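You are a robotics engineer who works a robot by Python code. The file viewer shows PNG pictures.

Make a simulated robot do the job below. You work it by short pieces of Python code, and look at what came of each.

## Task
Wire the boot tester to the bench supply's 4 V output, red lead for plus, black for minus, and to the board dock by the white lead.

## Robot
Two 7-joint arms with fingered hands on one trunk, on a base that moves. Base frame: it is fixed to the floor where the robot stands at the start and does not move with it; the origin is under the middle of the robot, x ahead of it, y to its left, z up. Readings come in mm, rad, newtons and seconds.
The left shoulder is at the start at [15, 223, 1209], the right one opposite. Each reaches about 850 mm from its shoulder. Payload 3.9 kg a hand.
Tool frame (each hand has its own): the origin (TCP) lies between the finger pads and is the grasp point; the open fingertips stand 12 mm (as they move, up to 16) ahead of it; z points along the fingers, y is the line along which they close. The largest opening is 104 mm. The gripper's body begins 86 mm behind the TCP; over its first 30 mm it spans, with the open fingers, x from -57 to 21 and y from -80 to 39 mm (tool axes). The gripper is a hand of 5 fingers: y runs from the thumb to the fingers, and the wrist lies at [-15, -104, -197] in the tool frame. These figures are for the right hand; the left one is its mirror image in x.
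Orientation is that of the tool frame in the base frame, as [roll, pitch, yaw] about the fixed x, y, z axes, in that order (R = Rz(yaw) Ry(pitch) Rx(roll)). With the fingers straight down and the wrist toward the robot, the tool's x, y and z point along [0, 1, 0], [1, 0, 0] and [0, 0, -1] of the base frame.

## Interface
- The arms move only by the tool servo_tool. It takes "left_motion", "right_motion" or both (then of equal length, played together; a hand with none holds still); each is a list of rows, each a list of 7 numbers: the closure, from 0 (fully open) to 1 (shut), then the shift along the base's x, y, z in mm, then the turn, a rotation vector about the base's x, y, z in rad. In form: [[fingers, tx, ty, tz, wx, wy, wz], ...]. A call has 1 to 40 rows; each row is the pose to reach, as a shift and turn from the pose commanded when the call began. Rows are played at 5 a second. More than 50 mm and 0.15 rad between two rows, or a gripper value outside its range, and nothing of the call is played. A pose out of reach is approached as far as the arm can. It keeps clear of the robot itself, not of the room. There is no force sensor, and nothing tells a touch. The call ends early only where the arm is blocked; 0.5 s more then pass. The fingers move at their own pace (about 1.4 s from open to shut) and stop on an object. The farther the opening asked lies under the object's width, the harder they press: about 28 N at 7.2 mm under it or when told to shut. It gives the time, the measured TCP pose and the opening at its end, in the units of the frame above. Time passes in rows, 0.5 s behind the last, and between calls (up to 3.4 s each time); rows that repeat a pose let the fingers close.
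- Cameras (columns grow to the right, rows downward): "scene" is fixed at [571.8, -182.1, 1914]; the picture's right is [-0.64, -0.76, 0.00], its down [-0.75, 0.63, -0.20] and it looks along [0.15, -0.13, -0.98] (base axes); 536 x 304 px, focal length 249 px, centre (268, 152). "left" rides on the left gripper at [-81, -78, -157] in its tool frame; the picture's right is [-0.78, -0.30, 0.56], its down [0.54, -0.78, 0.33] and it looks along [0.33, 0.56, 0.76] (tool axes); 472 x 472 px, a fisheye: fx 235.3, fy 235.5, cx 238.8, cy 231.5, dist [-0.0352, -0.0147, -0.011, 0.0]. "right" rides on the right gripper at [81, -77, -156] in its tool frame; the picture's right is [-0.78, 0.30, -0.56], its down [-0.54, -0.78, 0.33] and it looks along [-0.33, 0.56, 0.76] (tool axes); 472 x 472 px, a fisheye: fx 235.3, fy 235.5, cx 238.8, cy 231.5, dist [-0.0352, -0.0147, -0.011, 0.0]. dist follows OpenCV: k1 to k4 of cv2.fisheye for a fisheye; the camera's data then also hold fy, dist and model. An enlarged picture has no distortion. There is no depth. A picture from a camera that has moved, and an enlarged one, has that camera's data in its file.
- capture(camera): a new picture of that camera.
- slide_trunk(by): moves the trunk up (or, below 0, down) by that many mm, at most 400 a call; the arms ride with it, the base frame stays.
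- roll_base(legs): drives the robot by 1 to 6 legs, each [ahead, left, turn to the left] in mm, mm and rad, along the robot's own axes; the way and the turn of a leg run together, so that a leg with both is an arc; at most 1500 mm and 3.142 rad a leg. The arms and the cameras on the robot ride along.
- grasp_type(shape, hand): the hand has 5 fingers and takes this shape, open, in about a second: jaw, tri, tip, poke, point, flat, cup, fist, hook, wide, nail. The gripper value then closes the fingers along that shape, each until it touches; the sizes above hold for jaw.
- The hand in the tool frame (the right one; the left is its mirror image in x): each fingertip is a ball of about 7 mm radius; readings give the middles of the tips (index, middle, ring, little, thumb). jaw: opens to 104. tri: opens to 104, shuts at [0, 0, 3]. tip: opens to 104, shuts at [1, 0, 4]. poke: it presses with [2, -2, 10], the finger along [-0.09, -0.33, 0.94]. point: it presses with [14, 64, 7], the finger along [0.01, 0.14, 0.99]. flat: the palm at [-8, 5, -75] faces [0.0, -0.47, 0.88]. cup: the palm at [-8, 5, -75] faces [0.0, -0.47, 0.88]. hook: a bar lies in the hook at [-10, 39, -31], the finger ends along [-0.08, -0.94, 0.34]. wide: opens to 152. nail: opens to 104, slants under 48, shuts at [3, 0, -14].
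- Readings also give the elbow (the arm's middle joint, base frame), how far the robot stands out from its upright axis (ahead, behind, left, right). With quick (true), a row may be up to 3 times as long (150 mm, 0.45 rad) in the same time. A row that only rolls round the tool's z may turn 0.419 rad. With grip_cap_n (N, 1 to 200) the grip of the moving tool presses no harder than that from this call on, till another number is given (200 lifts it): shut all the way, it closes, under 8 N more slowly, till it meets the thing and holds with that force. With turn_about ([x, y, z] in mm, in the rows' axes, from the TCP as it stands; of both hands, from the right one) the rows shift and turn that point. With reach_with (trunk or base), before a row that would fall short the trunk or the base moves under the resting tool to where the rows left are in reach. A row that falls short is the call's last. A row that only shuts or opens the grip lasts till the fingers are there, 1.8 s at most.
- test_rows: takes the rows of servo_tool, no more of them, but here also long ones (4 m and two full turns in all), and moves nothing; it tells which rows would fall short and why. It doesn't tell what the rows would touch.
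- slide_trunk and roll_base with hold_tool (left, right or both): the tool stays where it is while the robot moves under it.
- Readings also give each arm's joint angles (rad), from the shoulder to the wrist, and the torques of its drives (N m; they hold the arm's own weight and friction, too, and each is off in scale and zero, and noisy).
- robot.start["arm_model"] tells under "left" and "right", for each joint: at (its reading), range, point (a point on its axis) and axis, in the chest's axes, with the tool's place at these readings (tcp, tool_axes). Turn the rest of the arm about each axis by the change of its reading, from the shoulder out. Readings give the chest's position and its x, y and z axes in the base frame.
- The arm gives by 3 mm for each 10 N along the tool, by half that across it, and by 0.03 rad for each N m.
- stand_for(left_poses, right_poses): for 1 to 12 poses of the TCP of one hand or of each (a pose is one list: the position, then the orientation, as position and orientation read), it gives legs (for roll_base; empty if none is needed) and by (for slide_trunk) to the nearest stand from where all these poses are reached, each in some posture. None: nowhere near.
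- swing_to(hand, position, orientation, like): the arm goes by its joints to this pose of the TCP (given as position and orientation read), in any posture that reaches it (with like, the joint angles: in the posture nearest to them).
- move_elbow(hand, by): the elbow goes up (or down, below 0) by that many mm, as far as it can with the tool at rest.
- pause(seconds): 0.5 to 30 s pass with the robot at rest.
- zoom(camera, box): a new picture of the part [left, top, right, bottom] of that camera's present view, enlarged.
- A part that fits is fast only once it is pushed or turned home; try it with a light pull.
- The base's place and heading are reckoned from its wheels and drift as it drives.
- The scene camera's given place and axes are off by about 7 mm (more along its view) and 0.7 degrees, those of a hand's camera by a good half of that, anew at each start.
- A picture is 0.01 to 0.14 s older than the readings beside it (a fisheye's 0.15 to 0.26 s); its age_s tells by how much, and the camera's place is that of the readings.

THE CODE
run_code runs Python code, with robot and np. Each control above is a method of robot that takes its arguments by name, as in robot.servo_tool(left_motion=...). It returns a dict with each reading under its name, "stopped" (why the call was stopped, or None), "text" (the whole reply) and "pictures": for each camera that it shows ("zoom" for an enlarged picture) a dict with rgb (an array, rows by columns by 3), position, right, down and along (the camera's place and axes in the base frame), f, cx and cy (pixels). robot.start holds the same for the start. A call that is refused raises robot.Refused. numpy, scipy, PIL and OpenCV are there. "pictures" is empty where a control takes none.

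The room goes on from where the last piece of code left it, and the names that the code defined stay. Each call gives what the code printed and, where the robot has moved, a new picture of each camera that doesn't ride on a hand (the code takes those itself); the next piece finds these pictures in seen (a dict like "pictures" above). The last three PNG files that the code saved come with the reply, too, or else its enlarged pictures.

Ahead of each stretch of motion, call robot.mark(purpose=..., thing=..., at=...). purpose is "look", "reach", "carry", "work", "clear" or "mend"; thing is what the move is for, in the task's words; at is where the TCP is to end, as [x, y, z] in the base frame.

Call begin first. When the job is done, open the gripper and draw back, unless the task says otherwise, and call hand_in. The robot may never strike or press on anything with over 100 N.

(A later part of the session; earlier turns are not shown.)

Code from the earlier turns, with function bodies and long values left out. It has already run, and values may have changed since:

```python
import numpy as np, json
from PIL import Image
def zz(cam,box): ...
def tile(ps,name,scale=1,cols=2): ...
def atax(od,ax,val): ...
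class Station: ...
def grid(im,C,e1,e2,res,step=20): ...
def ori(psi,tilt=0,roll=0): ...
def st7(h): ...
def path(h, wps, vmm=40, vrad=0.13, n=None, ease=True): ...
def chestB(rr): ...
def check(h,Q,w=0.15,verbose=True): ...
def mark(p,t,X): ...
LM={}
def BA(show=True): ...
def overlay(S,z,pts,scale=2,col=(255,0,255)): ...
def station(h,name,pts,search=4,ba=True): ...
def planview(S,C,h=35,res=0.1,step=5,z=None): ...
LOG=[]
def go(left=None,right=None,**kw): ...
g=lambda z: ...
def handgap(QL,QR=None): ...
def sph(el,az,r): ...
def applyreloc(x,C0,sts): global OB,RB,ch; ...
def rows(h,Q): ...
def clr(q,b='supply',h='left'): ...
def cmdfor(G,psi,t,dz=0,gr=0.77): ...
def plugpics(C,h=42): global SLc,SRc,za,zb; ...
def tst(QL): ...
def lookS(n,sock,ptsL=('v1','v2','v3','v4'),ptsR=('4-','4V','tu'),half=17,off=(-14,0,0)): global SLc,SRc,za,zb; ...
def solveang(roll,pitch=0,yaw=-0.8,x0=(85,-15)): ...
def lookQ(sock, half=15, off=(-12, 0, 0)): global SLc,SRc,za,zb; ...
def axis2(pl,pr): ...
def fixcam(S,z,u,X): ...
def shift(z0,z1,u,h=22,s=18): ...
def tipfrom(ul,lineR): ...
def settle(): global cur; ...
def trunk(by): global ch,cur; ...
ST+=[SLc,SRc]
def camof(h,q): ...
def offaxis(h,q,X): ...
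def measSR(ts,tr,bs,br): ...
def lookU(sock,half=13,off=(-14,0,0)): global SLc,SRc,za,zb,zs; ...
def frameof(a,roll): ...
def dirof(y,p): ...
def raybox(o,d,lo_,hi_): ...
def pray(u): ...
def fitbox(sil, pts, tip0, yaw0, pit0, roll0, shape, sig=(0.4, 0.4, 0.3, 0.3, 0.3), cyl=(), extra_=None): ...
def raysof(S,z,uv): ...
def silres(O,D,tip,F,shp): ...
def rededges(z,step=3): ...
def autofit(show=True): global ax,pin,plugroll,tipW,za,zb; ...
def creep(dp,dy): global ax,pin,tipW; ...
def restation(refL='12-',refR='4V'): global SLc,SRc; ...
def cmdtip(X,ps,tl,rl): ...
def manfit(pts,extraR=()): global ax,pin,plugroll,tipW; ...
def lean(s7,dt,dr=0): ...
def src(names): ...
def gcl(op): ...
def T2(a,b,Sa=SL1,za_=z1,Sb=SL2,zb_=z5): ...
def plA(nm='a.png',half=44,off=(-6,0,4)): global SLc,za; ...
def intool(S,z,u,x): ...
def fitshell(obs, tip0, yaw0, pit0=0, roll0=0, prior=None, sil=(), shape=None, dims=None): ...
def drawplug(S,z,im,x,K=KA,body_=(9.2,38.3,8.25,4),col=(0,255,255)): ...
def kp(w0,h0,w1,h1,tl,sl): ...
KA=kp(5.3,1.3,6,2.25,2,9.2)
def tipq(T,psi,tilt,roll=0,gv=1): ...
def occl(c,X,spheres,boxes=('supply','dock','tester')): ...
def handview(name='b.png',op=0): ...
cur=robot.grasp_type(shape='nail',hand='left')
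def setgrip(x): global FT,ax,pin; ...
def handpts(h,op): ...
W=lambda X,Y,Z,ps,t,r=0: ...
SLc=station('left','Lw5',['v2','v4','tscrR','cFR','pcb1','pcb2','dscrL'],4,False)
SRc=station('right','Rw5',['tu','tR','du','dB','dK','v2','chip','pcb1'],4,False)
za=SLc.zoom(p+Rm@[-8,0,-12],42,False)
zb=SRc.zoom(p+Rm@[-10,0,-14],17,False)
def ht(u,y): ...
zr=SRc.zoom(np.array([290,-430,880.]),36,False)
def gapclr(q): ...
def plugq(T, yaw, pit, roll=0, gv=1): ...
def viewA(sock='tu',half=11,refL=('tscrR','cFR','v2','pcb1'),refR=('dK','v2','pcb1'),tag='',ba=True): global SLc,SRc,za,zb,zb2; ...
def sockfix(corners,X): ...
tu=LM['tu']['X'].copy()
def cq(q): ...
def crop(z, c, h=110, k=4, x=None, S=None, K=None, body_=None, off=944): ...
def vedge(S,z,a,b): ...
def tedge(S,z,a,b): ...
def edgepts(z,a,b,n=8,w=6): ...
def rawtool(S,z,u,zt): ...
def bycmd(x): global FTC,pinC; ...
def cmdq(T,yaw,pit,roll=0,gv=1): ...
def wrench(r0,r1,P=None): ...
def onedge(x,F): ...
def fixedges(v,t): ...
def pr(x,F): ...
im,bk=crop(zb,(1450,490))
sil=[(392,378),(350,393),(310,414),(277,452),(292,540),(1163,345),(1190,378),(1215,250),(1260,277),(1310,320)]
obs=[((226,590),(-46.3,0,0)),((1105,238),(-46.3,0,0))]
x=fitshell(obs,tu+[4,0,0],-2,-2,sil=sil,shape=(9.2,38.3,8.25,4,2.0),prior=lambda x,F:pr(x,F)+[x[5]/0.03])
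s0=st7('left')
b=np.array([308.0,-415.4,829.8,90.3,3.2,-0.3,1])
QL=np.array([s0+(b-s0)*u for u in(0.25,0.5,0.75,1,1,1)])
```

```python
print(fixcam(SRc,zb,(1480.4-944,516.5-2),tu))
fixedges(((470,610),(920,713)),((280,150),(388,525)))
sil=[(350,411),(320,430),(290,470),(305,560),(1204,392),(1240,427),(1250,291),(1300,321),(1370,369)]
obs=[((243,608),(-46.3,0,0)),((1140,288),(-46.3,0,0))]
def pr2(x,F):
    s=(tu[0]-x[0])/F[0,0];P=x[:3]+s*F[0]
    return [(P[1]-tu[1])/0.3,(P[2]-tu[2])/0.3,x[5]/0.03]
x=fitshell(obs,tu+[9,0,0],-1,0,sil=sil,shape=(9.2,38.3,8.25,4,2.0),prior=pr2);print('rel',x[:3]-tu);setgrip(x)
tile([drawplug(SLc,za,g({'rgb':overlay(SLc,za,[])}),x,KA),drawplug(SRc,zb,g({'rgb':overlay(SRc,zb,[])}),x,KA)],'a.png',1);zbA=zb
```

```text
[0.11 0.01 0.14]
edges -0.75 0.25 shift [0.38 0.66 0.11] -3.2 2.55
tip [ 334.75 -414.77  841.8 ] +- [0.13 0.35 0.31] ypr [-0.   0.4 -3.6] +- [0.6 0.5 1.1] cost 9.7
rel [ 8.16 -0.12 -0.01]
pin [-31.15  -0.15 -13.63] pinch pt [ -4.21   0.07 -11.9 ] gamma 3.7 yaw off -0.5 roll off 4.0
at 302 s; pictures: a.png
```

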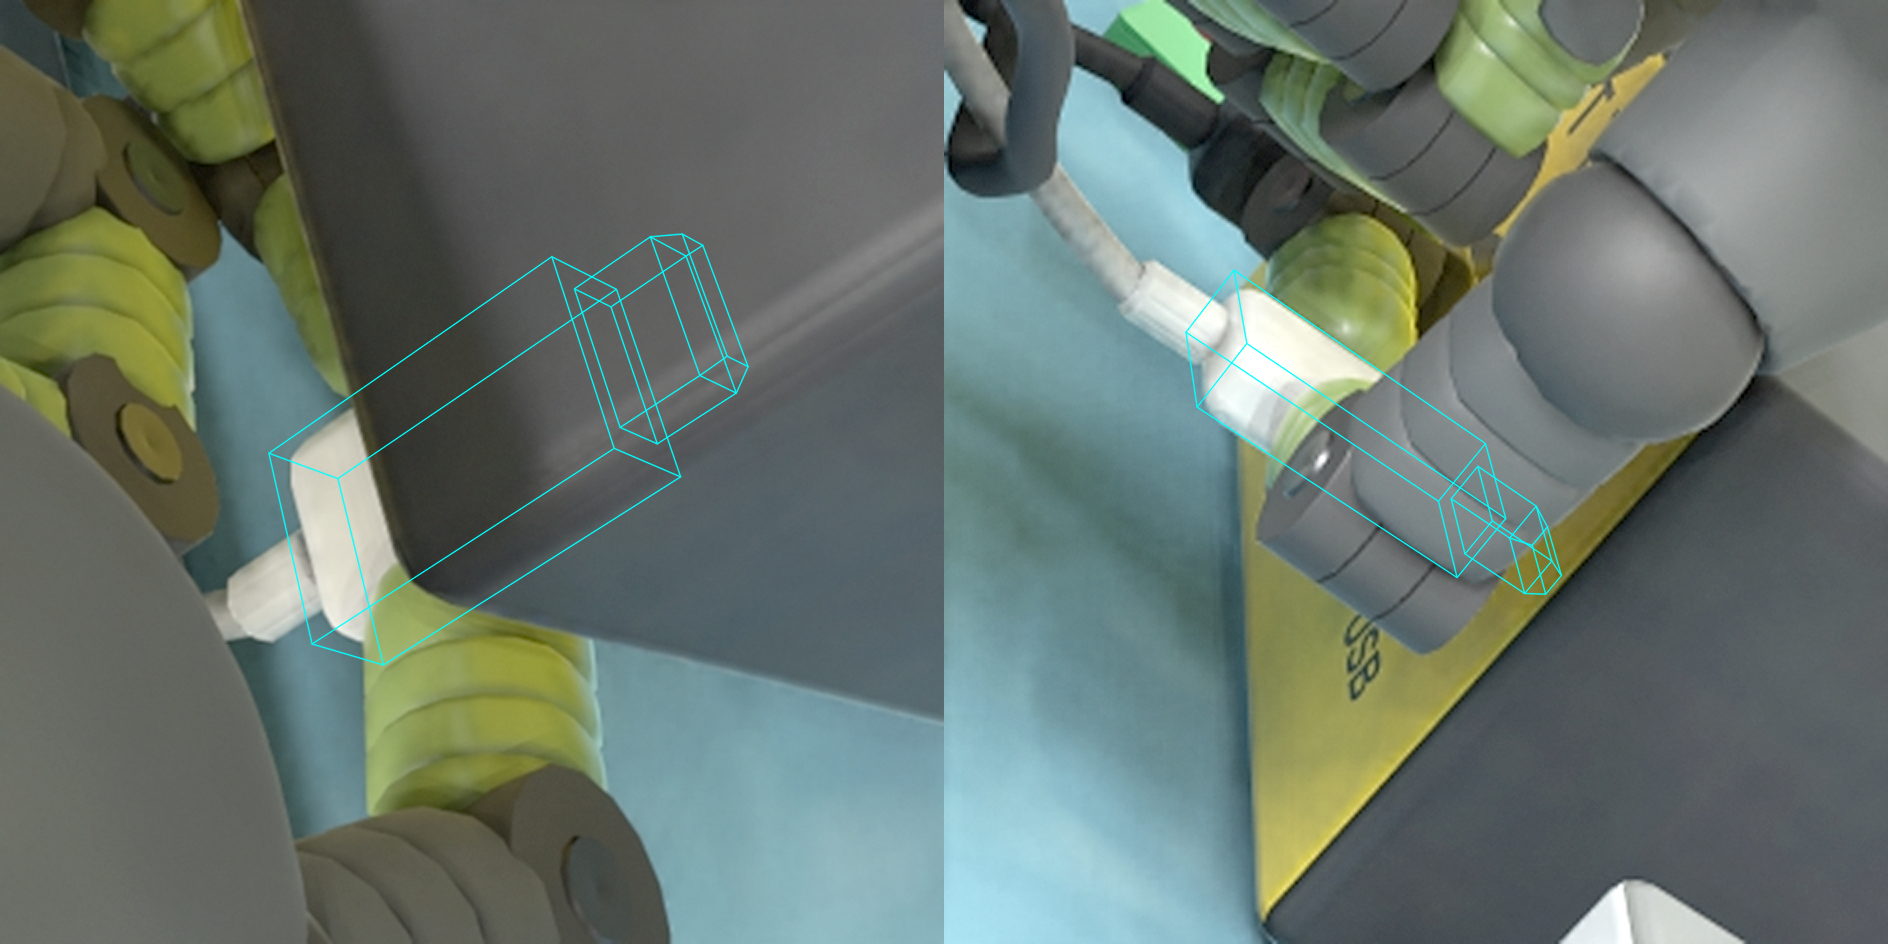

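```python
s0=st7('left');b=np.array([313.0,-415.3,829.8,90.3,2.8,-0.3,1])
QL=np.array([s0+(b-s0)*u for u in(0.35,0.7,1,1,1)])
mark('work','white lead USB-A plug into the tester',QL[-1])
go(left=QL,grip_cap_n=23)
viewA(tag='w12',half=9)
print(wrench(LOG[-6],LOG[-1]),'plug',shift(zbA,zb,(1190-944,330)),'tester',shift(zbA,zb,(1280-944,840)),shift(zbA,zb,(1140-944,90)))
```

```text
left at [ 306.96 -414.12  829.7 ] ang [90.56  2.98 -0.61] err [-6.04  1.18 -0.1 ] open 11.9 q [ 0.79 -0.01 -0.68  0.89 -0.14 -1.84  1.87] elb [  21. -412. 1046.]
right at [ 337.81 -643.81  890.5 ] ang [ 72.35  -8.07 -29.92] err [-2.19 -1.81 -1.5 ] open 103.9 q [ 0.41  0.21 -0.27  1.39 -1.91  0.96  1.98] elb [ -15. -916.  981.]
t 303.5 stopped None chest [-235.   -655.08 1265.2 ] tipsL [[-2.3, 12.7, -14.2], [-2.7, -12.8, -16.6]]
tau [26.77, -0.93, 1.45, 4.54, -1.63, 2.28, 0.41]
Lw12 matched ['pcb1', 'pcb2', 'tscrR']
Rw12 matched ['v2', 'v4', 'pcb1', 'pcb2', 'du', 'dB', 'dK']
n [ 1.1  -0.55  0.31  0.43  0.98 -0.18] [ 0.76 -0.01  1.18 -0.73  1.58  0.34] pred tip rel [12.47  0.59  0.16]
(array([-13.9,   0.4,  -0.3]), array([ 0.87,  0.44,  0.12, -0.17,  0.03, -0.  ,  0.01])) plug (array([ 4., -2.]), 0.99) tester (array([2., 0.]), 0.99) (array([0., 0.]), 1.0)
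at 304 s; pictures: scene, a.png, b.png
```

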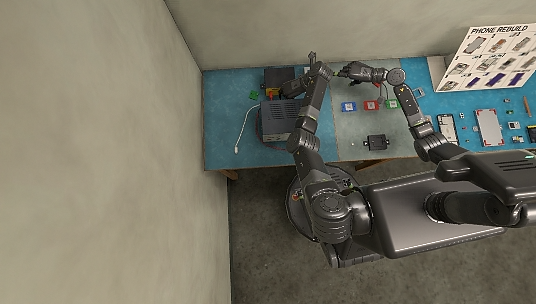

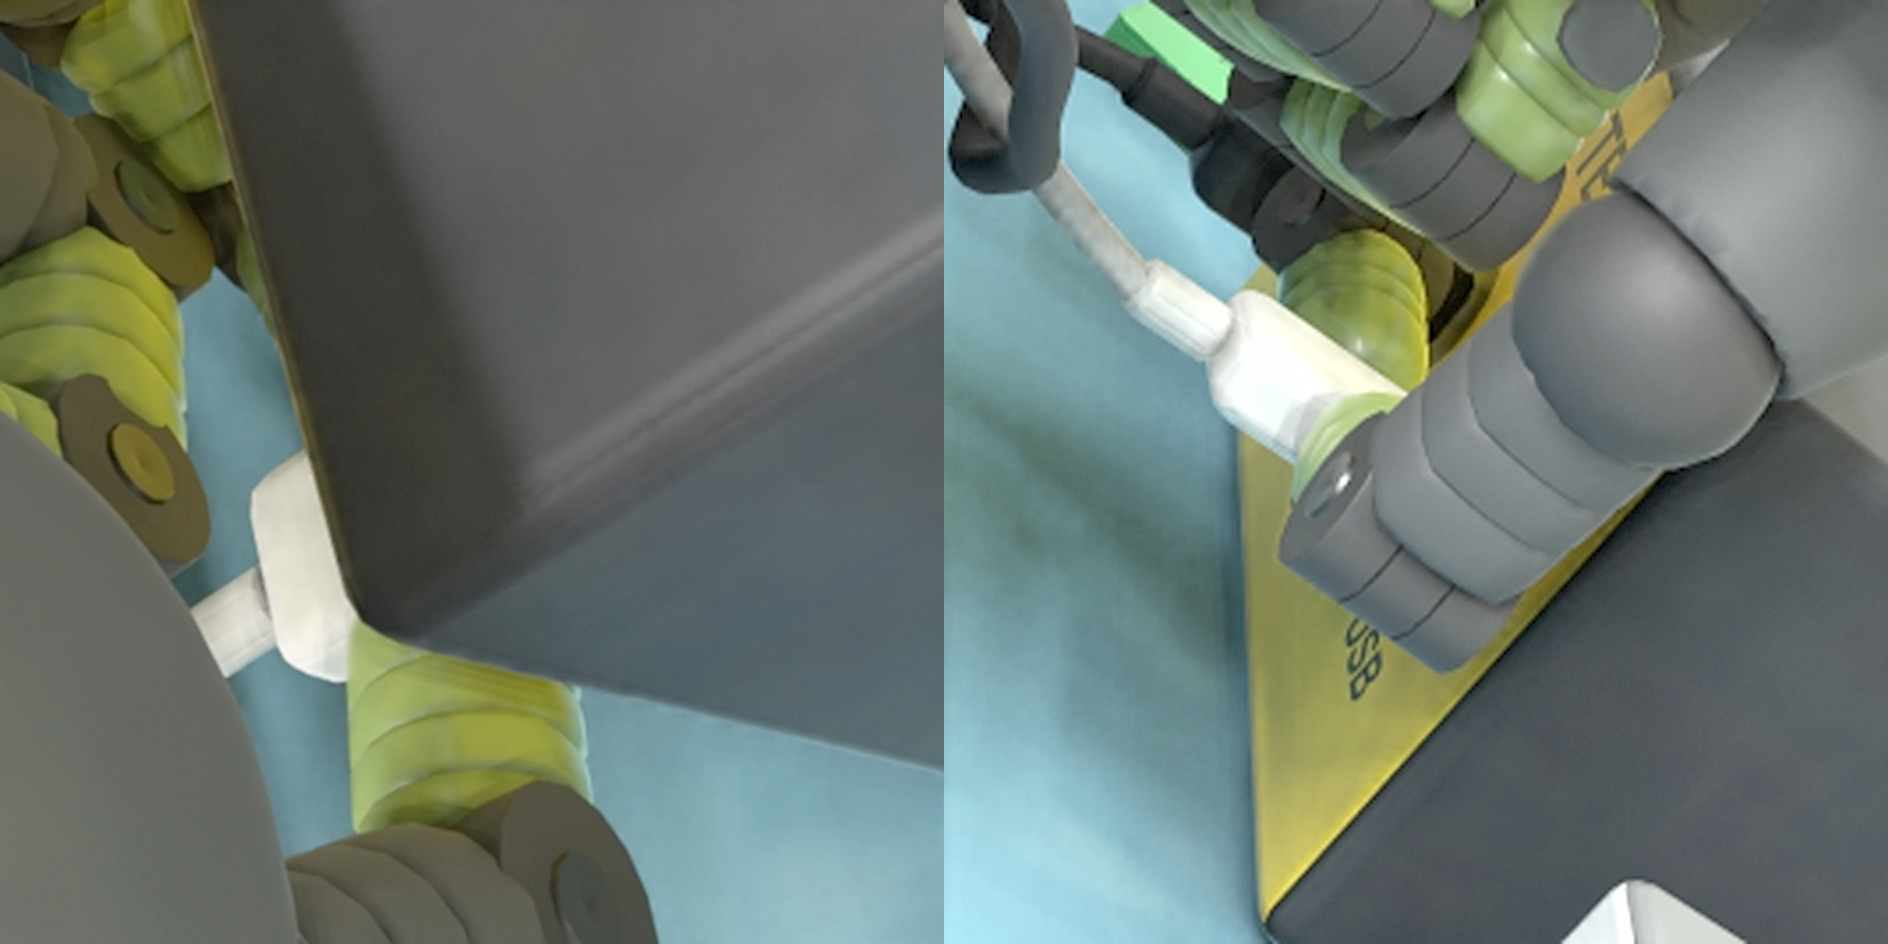

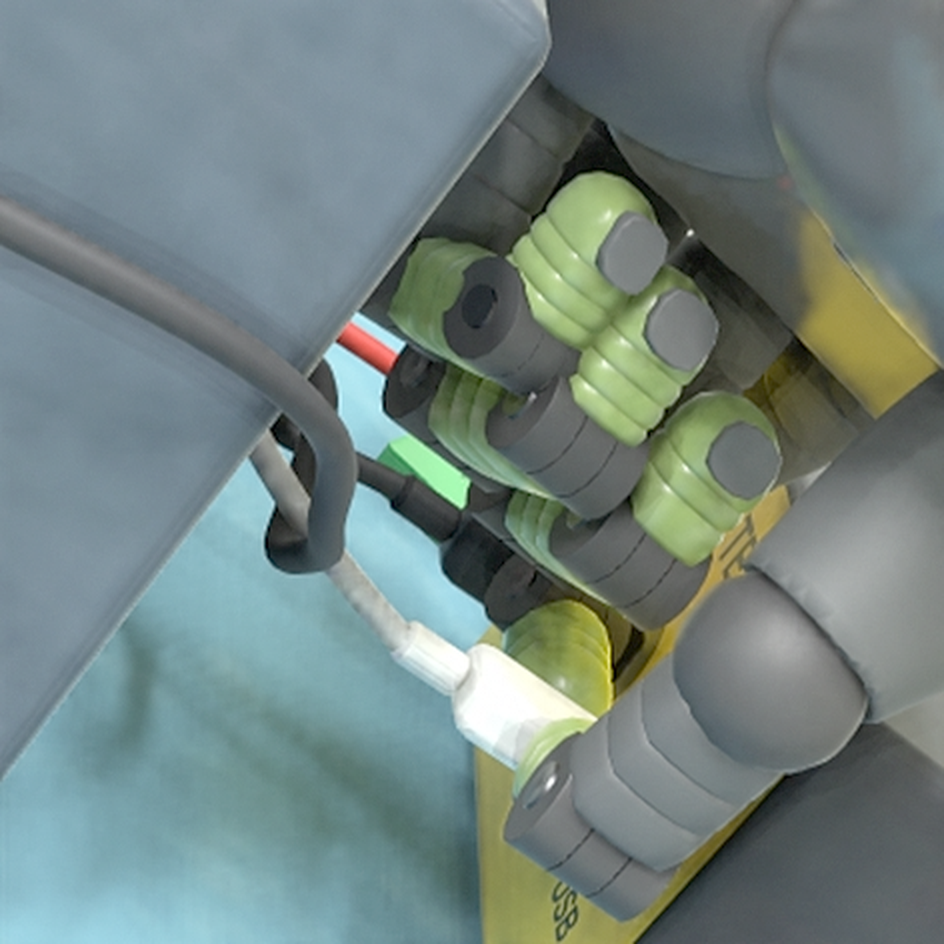

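```python
s0=st7('left')
a=np.r_[304.8,s0[1:]];b=np.r_[304.5,s0[1]-1.5,s0[2]+0.5,s0[3:6],0.8]
QL=np.array([a,a,b,np.r_[b[:2],b[2]+8,b[3:]],np.r_[b[:2],b[2]+22,b[3:]],np.r_[b[:2],b[2]+28,b[3:]],np.r_[b[:2],b[2]+28,b[3:]]])
mark('clear','white lead USB-A plug',QL[-1])
go(left=QL,grip_cap_n=10)
SRc=station('right','Rw13',['dK','v2','pcb1'],4,False);BA(False)
zb=SRc.zoom(tu-[7,0,0],9,False)
print('plug',shift(zbA,zb,(1190-944,330)),'tester',shift(zbA,zb,(1280-944,840)))
im,bk=crop(zb,(1450,490));tile([g({'rgb':overlay(SRc,zb,[])}),im],'a.png',1)
```

```text
left at [ 305.85 -416.32  858.3 ] ang [90.46  2.81 -0.38] err [ 1.35  0.48 -0.  ] open 20.1 q [ 0.79  0.02 -0.67  1.02 -0.15 -1.94  1.84] elb [  18. -404. 1048.]
right at [ 339.99 -643.07  889.2 ] ang [ 72.31  -7.87 -29.94] err [-0.01 -1.07 -2.8 ] open 103.9 q [ 0.41  0.21 -0.27  1.4  -1.91  0.96  1.98] elb [ -17. -917.  981.]
t 305.4 stopped None chest [-232.52 -655.24 1266.2 ] tipsL [[-3.4, 17.4, -12.8], [-2.3, -18.1, -14.4]]
tau [20.68, -0.34, 1.39, 2.3, -0.69, -0.51, -0.12]
Rw13 matched ['v2', 'v4', 'pcb1', 'pcb2', 'du', 'dB', 'dK']
plug (array([ 14., -28.]), 0.97) tester (array([-4.,  2.]), 0.98)
at 305 s; pictures: scene, a.png
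```

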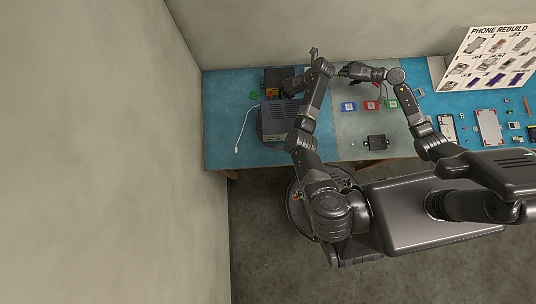

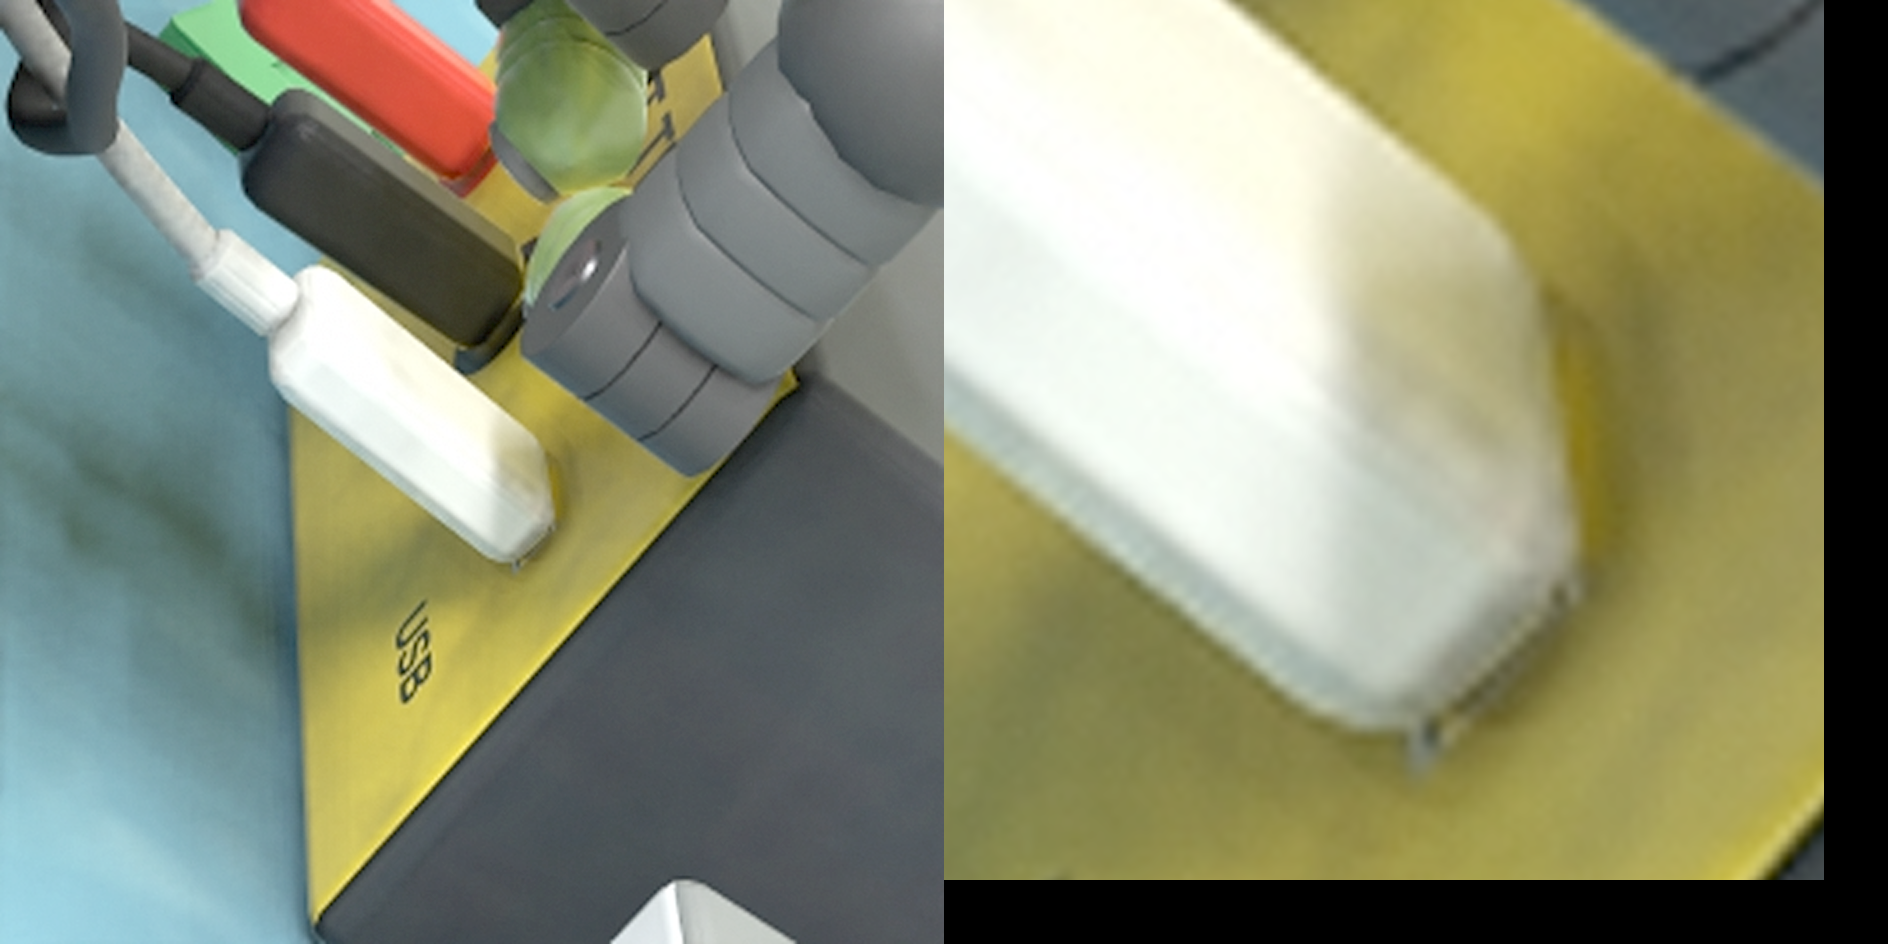

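```python
S5r=[S for S in ST if S.name=='Rw5'][0]
zq=SRc.zoom(np.array([305,-370,845.]),9,False)
print('black relief end then',atax(S5r.ray(zr,365/2,553/2),1,-367.4),'now',atax(SRc.ray(zb,187/2,80/2),1,-367.4),LM['t-']['X'])
# side-on rectified views in each plug's own vertical plane
ims=[]
for n,dy in(('t+',-5),('t-',-5),('tu',-8)):
    C=LM[n]['X']+[-18,dy,0];z_=SRc.zoom(C,9,False)
    im=g({'rgb':SRc.rect(C,(1,0,0),(0,0,-1),30,12,0.04,z_)});ims.append(grid(im,C,np.array([1,0,0]),np.array([0,0,-1]),0.04,2))
tile(ims,'a.png',1,1)
```

```text
black relief end then [ 290.11 -367.4   841.33] now [ 289.   -367.4   841.14] [ 327.32 -367.91  841.43]
at 305 s; pictures: a.png
```

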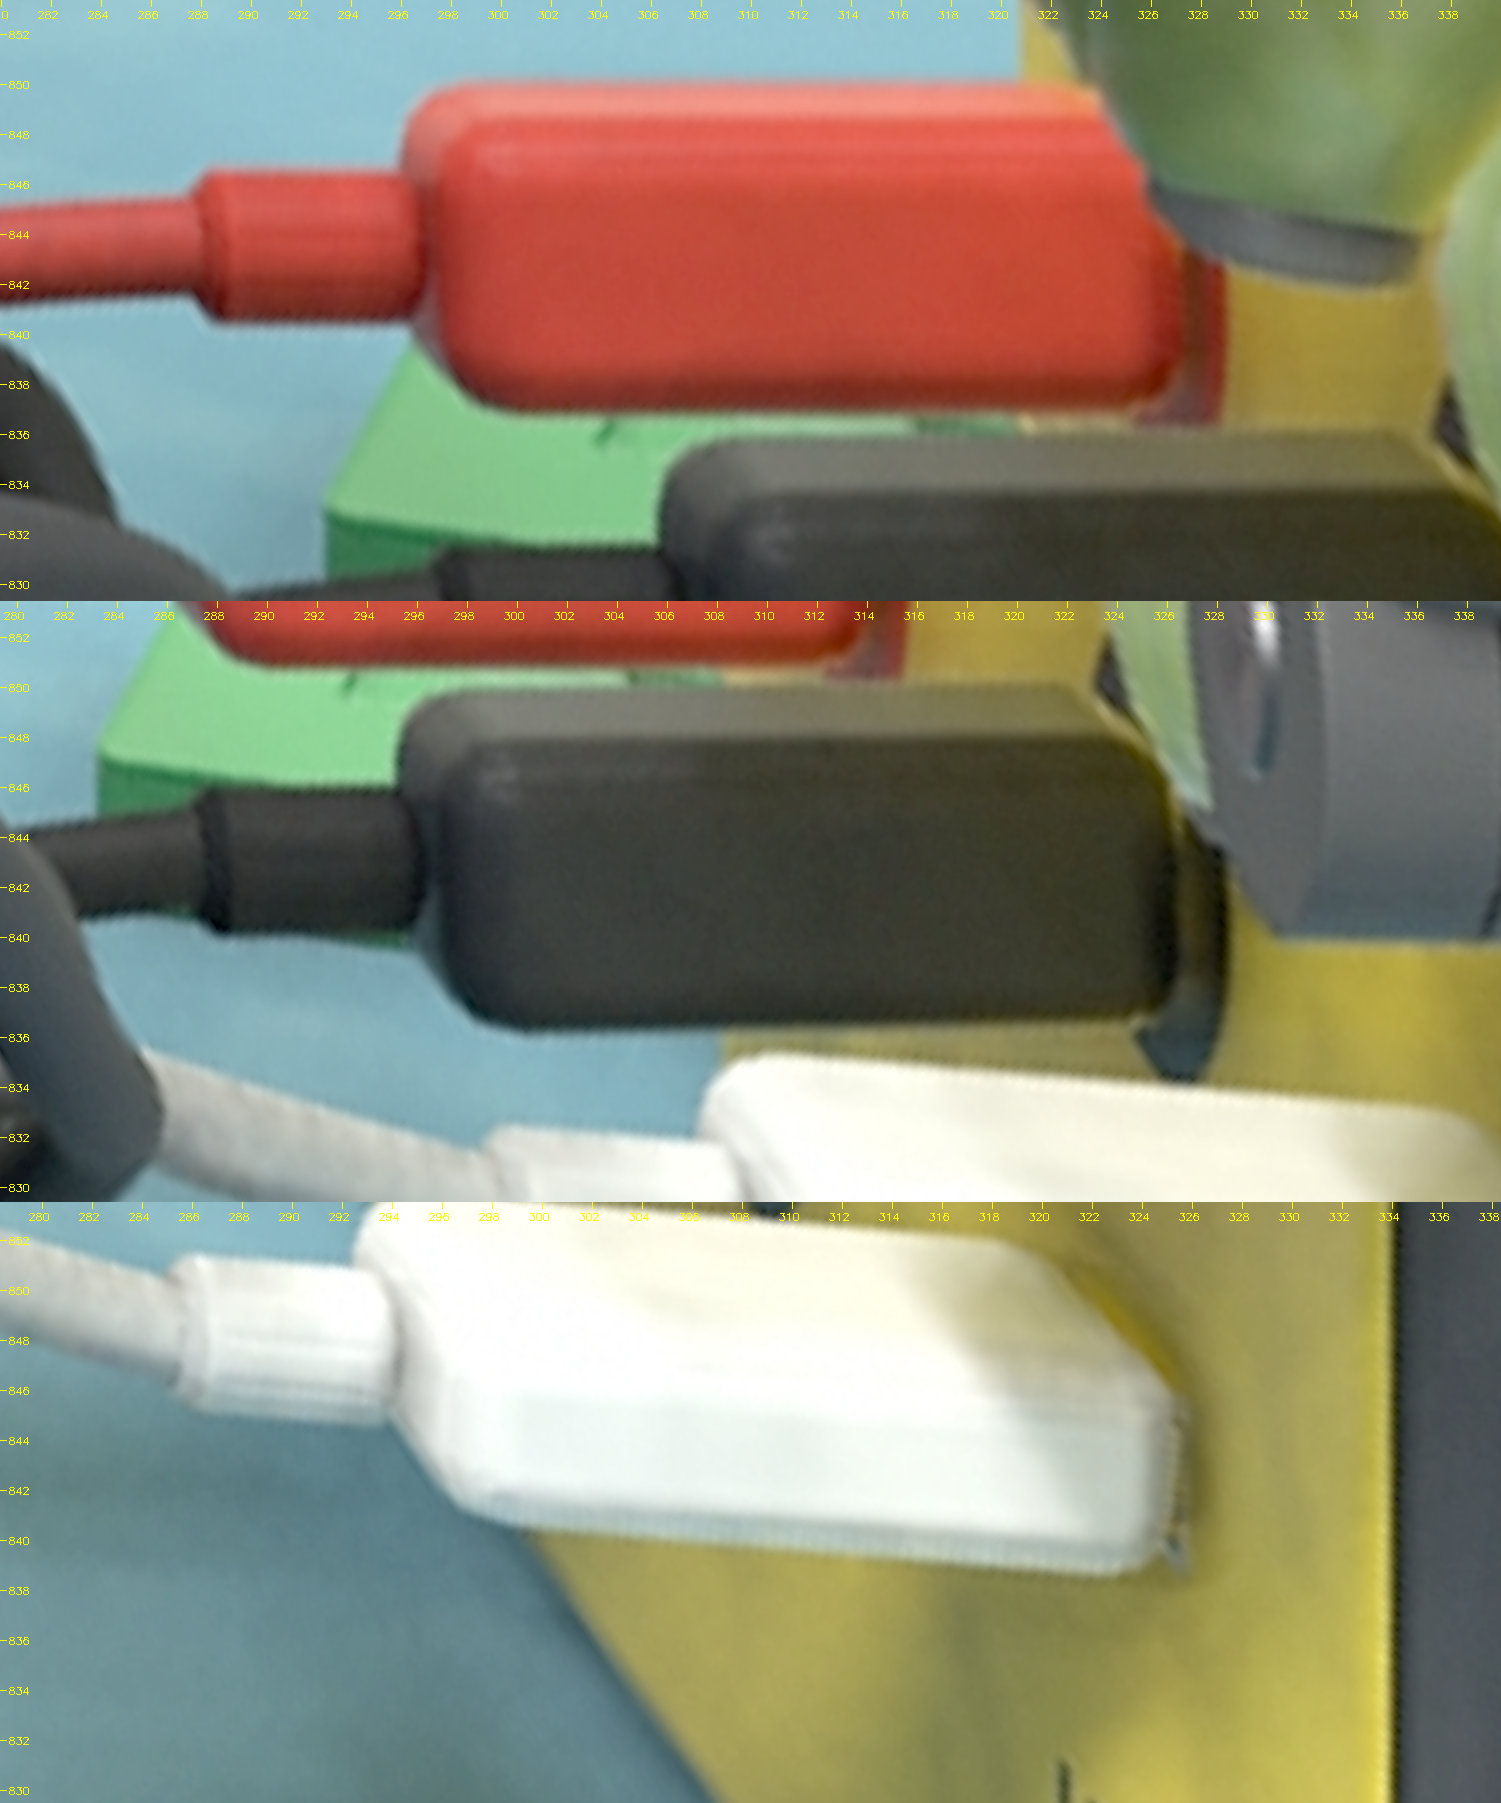

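```python
SSc=Station('scene',cur,'sc');z3=SSc.zoom(np.array([100,-160,805.]),45,False);z4=SSc.zoom(np.array([210,-250,805.]),62,False)
du=LM['du']['X'].copy();zd=SRc.zoom(du,9,False)
tile([g({'rgb':planview(SSc,np.array([95,-145,807.]),45,0.1,5,z3)}),g({'rgb':grid(SRc.rect(du,(0,-1,0),(0,0,-1),11,11,0.025,zd),du,(0,-1,0),(0,0,-1),0.025,1)})],'a.png',1)
tile([g(z4)],'c.png',2.5,1);print(du)
```

```text
[ 324.32 -527.63  841.83]
at 305 s; pictures: a.png, c.png
```

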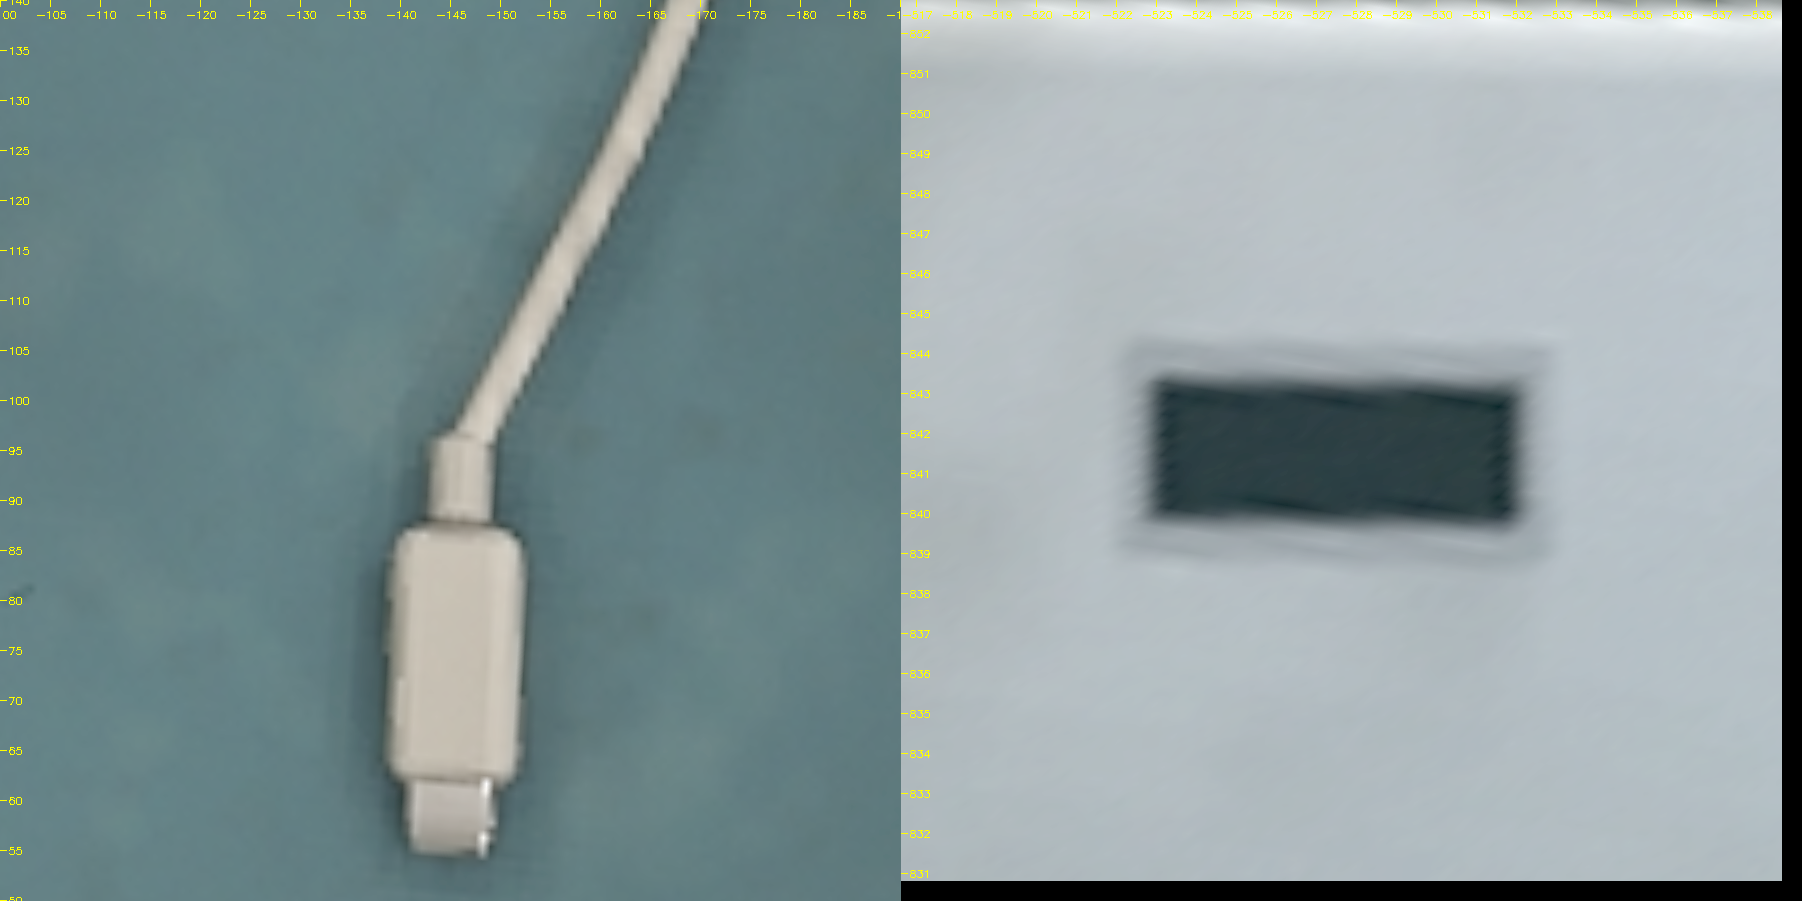

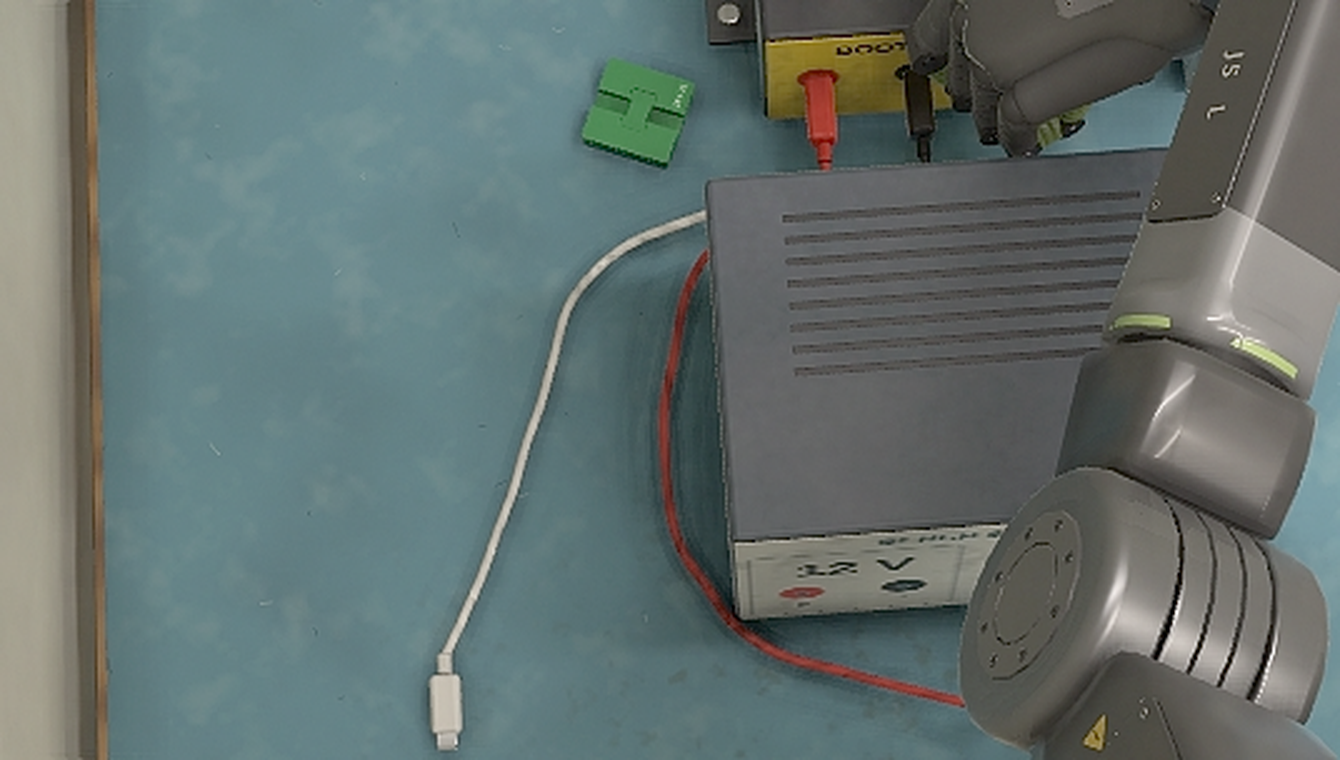

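```python
z5s=SSc.zoom(np.array([100,0,800.]),45,False)
Image.fromarray(g({'rgb':planview(SSc,np.array([100,0,801.]),50,0.125,10,z5s)})).save('b.png')
ch=chestB(cur)
mid=np.array([-2.2,-0.6,-14.2])
hv=np.r_[np.array([77.5,-155,826])-ori(-88,1,0)@mid,-88,1,0,0.62]
wps=[[306,-414,900,88,5,0,0.8],[305,-385,930,66,5,0,0.76],[250,-300,950,20,3,0,0.7],[150,-205,925,-40,2,0,0.65],[88,-162,855,-80,1,0,0.62],hv]
QL=path('left',wps,vmm=38,vrad=0.14);QL=np.vstack([QL,QL[-1],QL[-1]])
check('left',QL,0.1);handgap(QL);print([clr(q).split()[0] for q in QL],[clr(q,'lwall').split()[0] for q in QL[-8:]],tst(QL))
```

```text
left 28 rows ikerr 27.0 q [ 0.31  1.03 -0.47  1.15  1.76 -1.46 -1.94] elbow [-184. -145. 1104.] {'table': (19, 'itip', 27), 'supply': (2, 'lPIP', 0), 'tester': (12, 'iDIP', 0), 'dock': (40, 'tIP', 0), 'lwall': (11, 'wrist', 25)}
handgap (107, 'wrist', 'iPIP', 0)
['1', '22', '35', '39', '35', '31', '27', '27', '30', '32', '32', '31', '29', '28', '29', '29', '31', '33', '33', '33', '34', '39', '45', '53', '59', '61', '61', '61'] ['48', '35', '24', '15', '12', '11', '11', '11'] every row is in reach
at 305 s; pictures: scene, b.png
```

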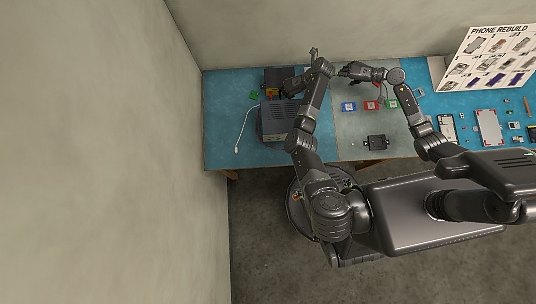

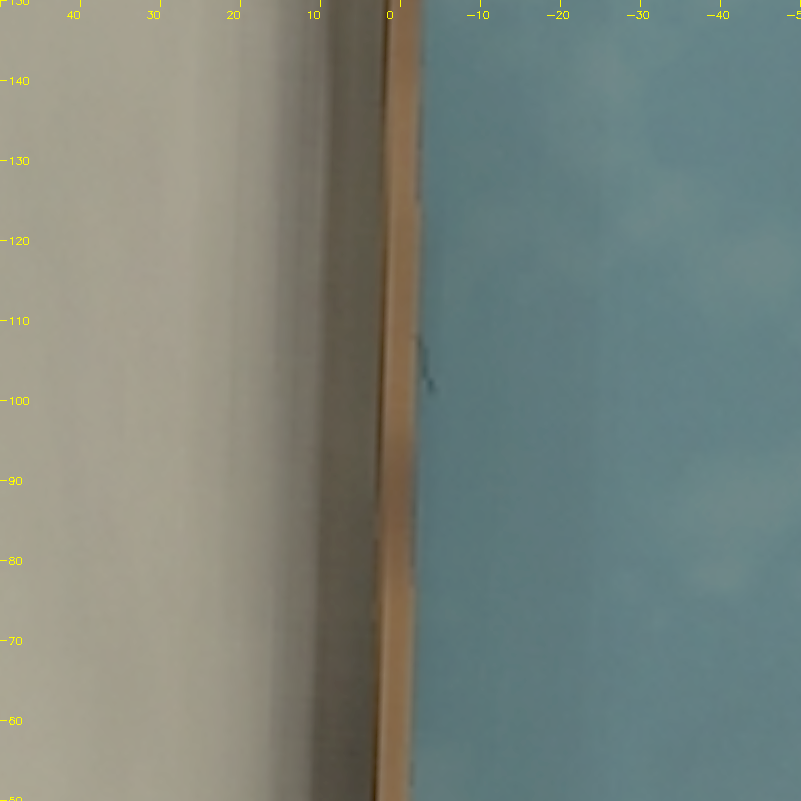

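```python
mark('reach','white lead USB-C plug',hv)
go(left=QL)
SLc=Station('left',cur,'x');p,Rm=SLc.tool
za=SLc.zoom(np.array([74,-147,805.]),32,False);print(SLc.tips,[(p+Rm@SLc.tips[i]).round(1) for i in(0,4)])
tile([g({'rgb':overlay(SLc,za,[np.r_[p+Rm@SLc.tips[i],7] for i in(0,4)])}),g({'rgb':planview(SLc,np.array([75,-148,807.5]),28,0.06,5,za)})],'a.png',1)
SSc=Station('scene',cur,'sc');z4=SSc.zoom(np.array([150,-200,850.]),75,False);tile([g(z4)],'c.png',2.5,1)
```

```text
left at [  80.68 -155.99  811.6 ] ang [-87.88   1.03   0.09] err [ 0.71 -0.47 -0.24] open 40.6 q [ 0.25  0.94 -0.25  1.15  1.6  -1.57 -1.93] elb [-185. -163. 1080.]
right at [ 340.06 -641.65  889.7 ] ang [ 72.42  -7.92 -29.71] err [ 0.06  0.35 -2.3 ] open 103.9 q [ 0.41  0.21 -0.27  1.39 -1.91  0.96  1.97] elb [ -17. -918.  979.]
t 311.9 stopped None chest [-233.67 -653.35 1267.  ] tipsL [[-0.1, 27.2, -14.0], [-1.7, -28.2, -15.0]]
tau [11.88, 12.35, 4.51, 1.1, 0.91, -0.56, -0.11]
[[ -0.1  27.2 -14. ]
 [  9.3  -3.9 -47.5]
 [ 24.6  -7.  -55.3]
 [ 36.8  -7.9 -62.2]
 [ -1.7 -28.2 -15. ]] [array([  81.3, -183.2,  825.6]), array([  77.7, -127.9,  826.6])]
at 312 s; pictures: scene, a.png, c.png
```

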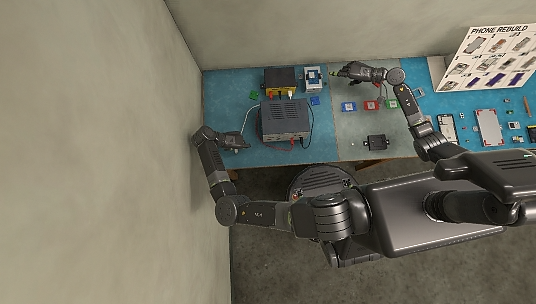

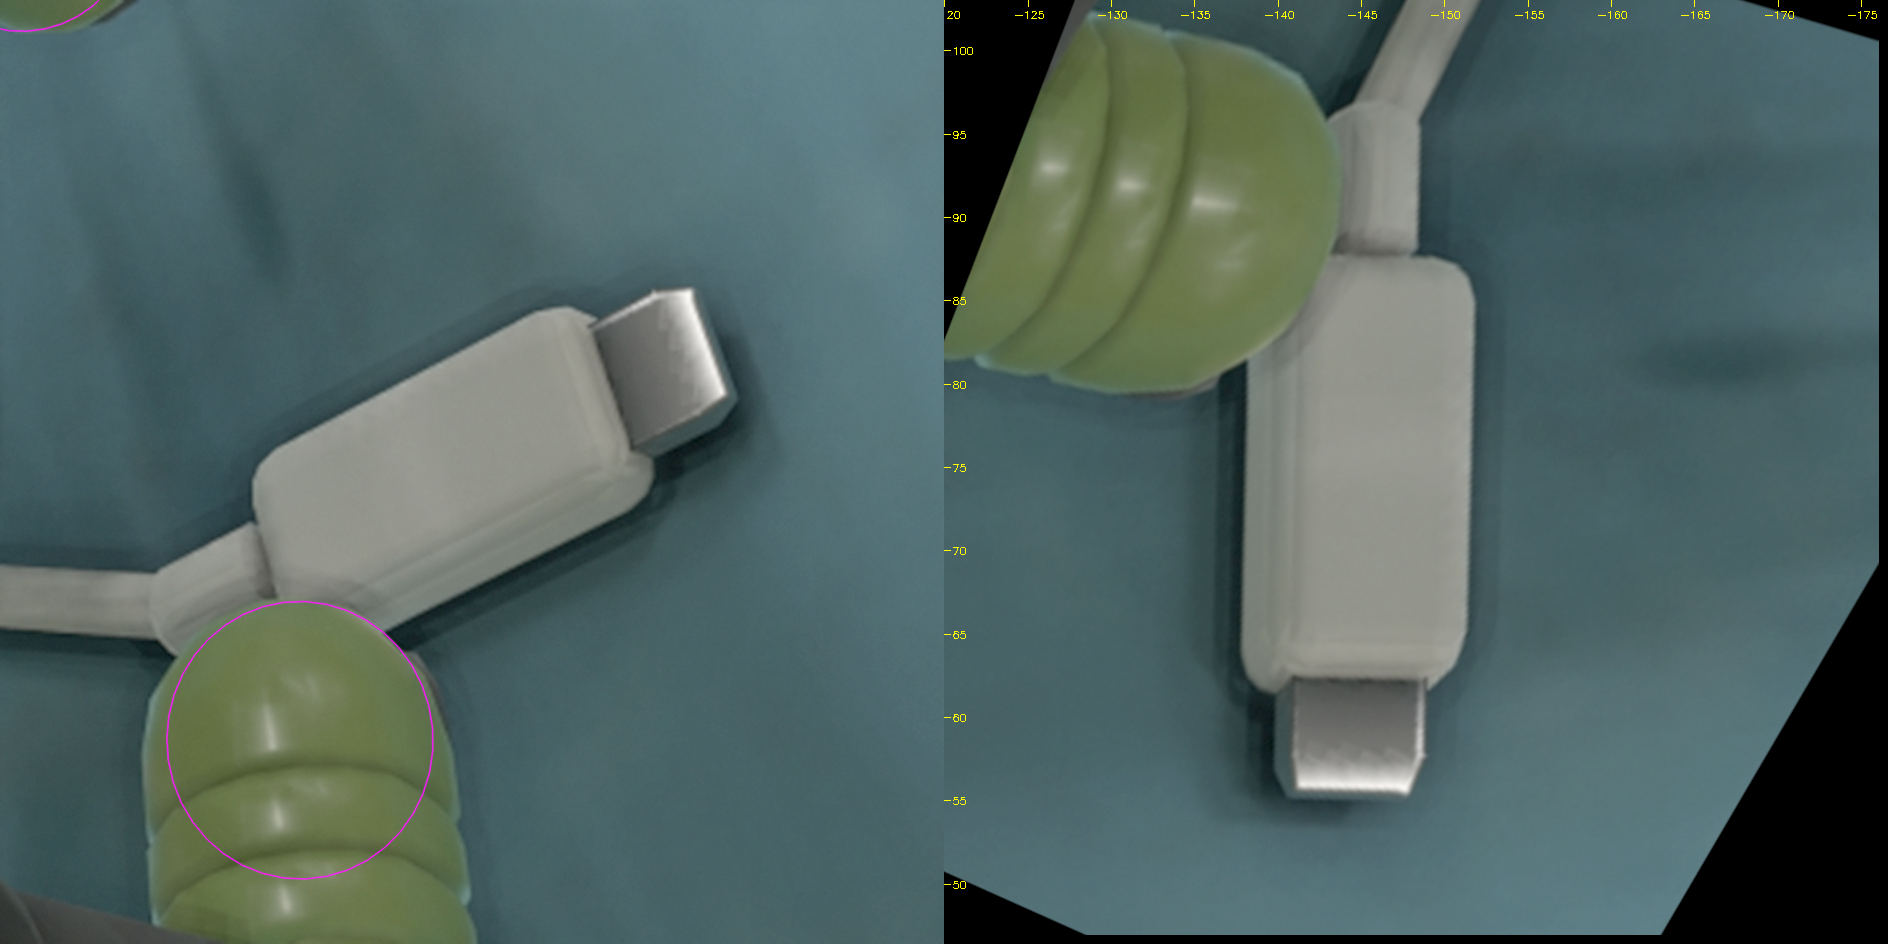

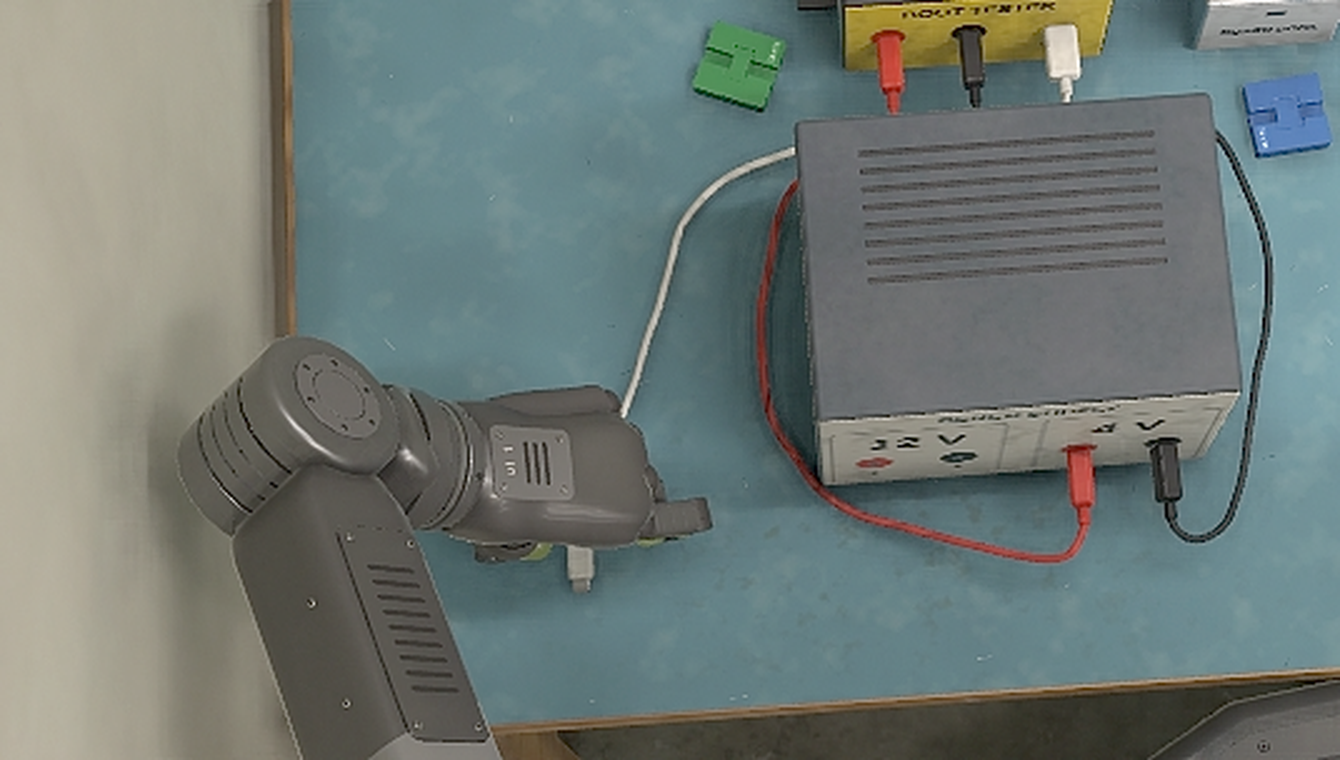

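```python
print('wrist housing',[atax(SSc.ray(z4,178/2.5,455/2.5),2,z).round(1) for z in(970,1000,1030)])
# the wall: where it meets the floor, and the room's upright corner
print('scene cam',SSc.pose()[0])
zf=zz('scene',[190,170,290,227]);zc=zz('scene',[150,20,250,77])
tile([g(zf),g(zc)],'b.png',1.6)
KC=kp(3.4,0.6,4.1,1.25,2,7)
named={'tipI':(693,289),'tipT':(729,392),'tapI':(654,292),'tapT':(694,416),'baseI':(591,328),'baseT':(632,448),'baseTb':(656,456),'tipTb':(738,398),'tapTb':(719,426)}
sil=[(330,420),(430,367),(520,321),(560,306),(420,615),(500,574),(600,523),(653,470),(253,490),(262,540)]
SHC=(7,32,6.1,3.2,1.9)
x=fitshell([(u,KC[k]) for k,u in named.items()],[56,-145,804.5],179,sil=sil,shape=SHC,prior=lambda x,F:[((x[:3]-20*F[0])[2]-804.6)/0.3]);xC=x.copy()
tile([drawplug(SLc,za,g({'rgb':overlay(SLc,za,[])}),x,KC,SHC[:4])],'a.png',1,1)
```

```text
wrist housing [array([ 97.5,   9.1, 970. ]), array([  88.9,    0.1, 1000. ]), array([  80.3,   -8.9, 1030. ])]
scene cam [-172.81 -273.99 1915.97]
tip [  56.26 -145.38  804.71] +- [0.18 0.2  0.46] ypr [178.5   0.3  -1.8] +- [0.5 0.9 2. ] cost 7.9
at 312 s; pictures: b.png, a.png
```

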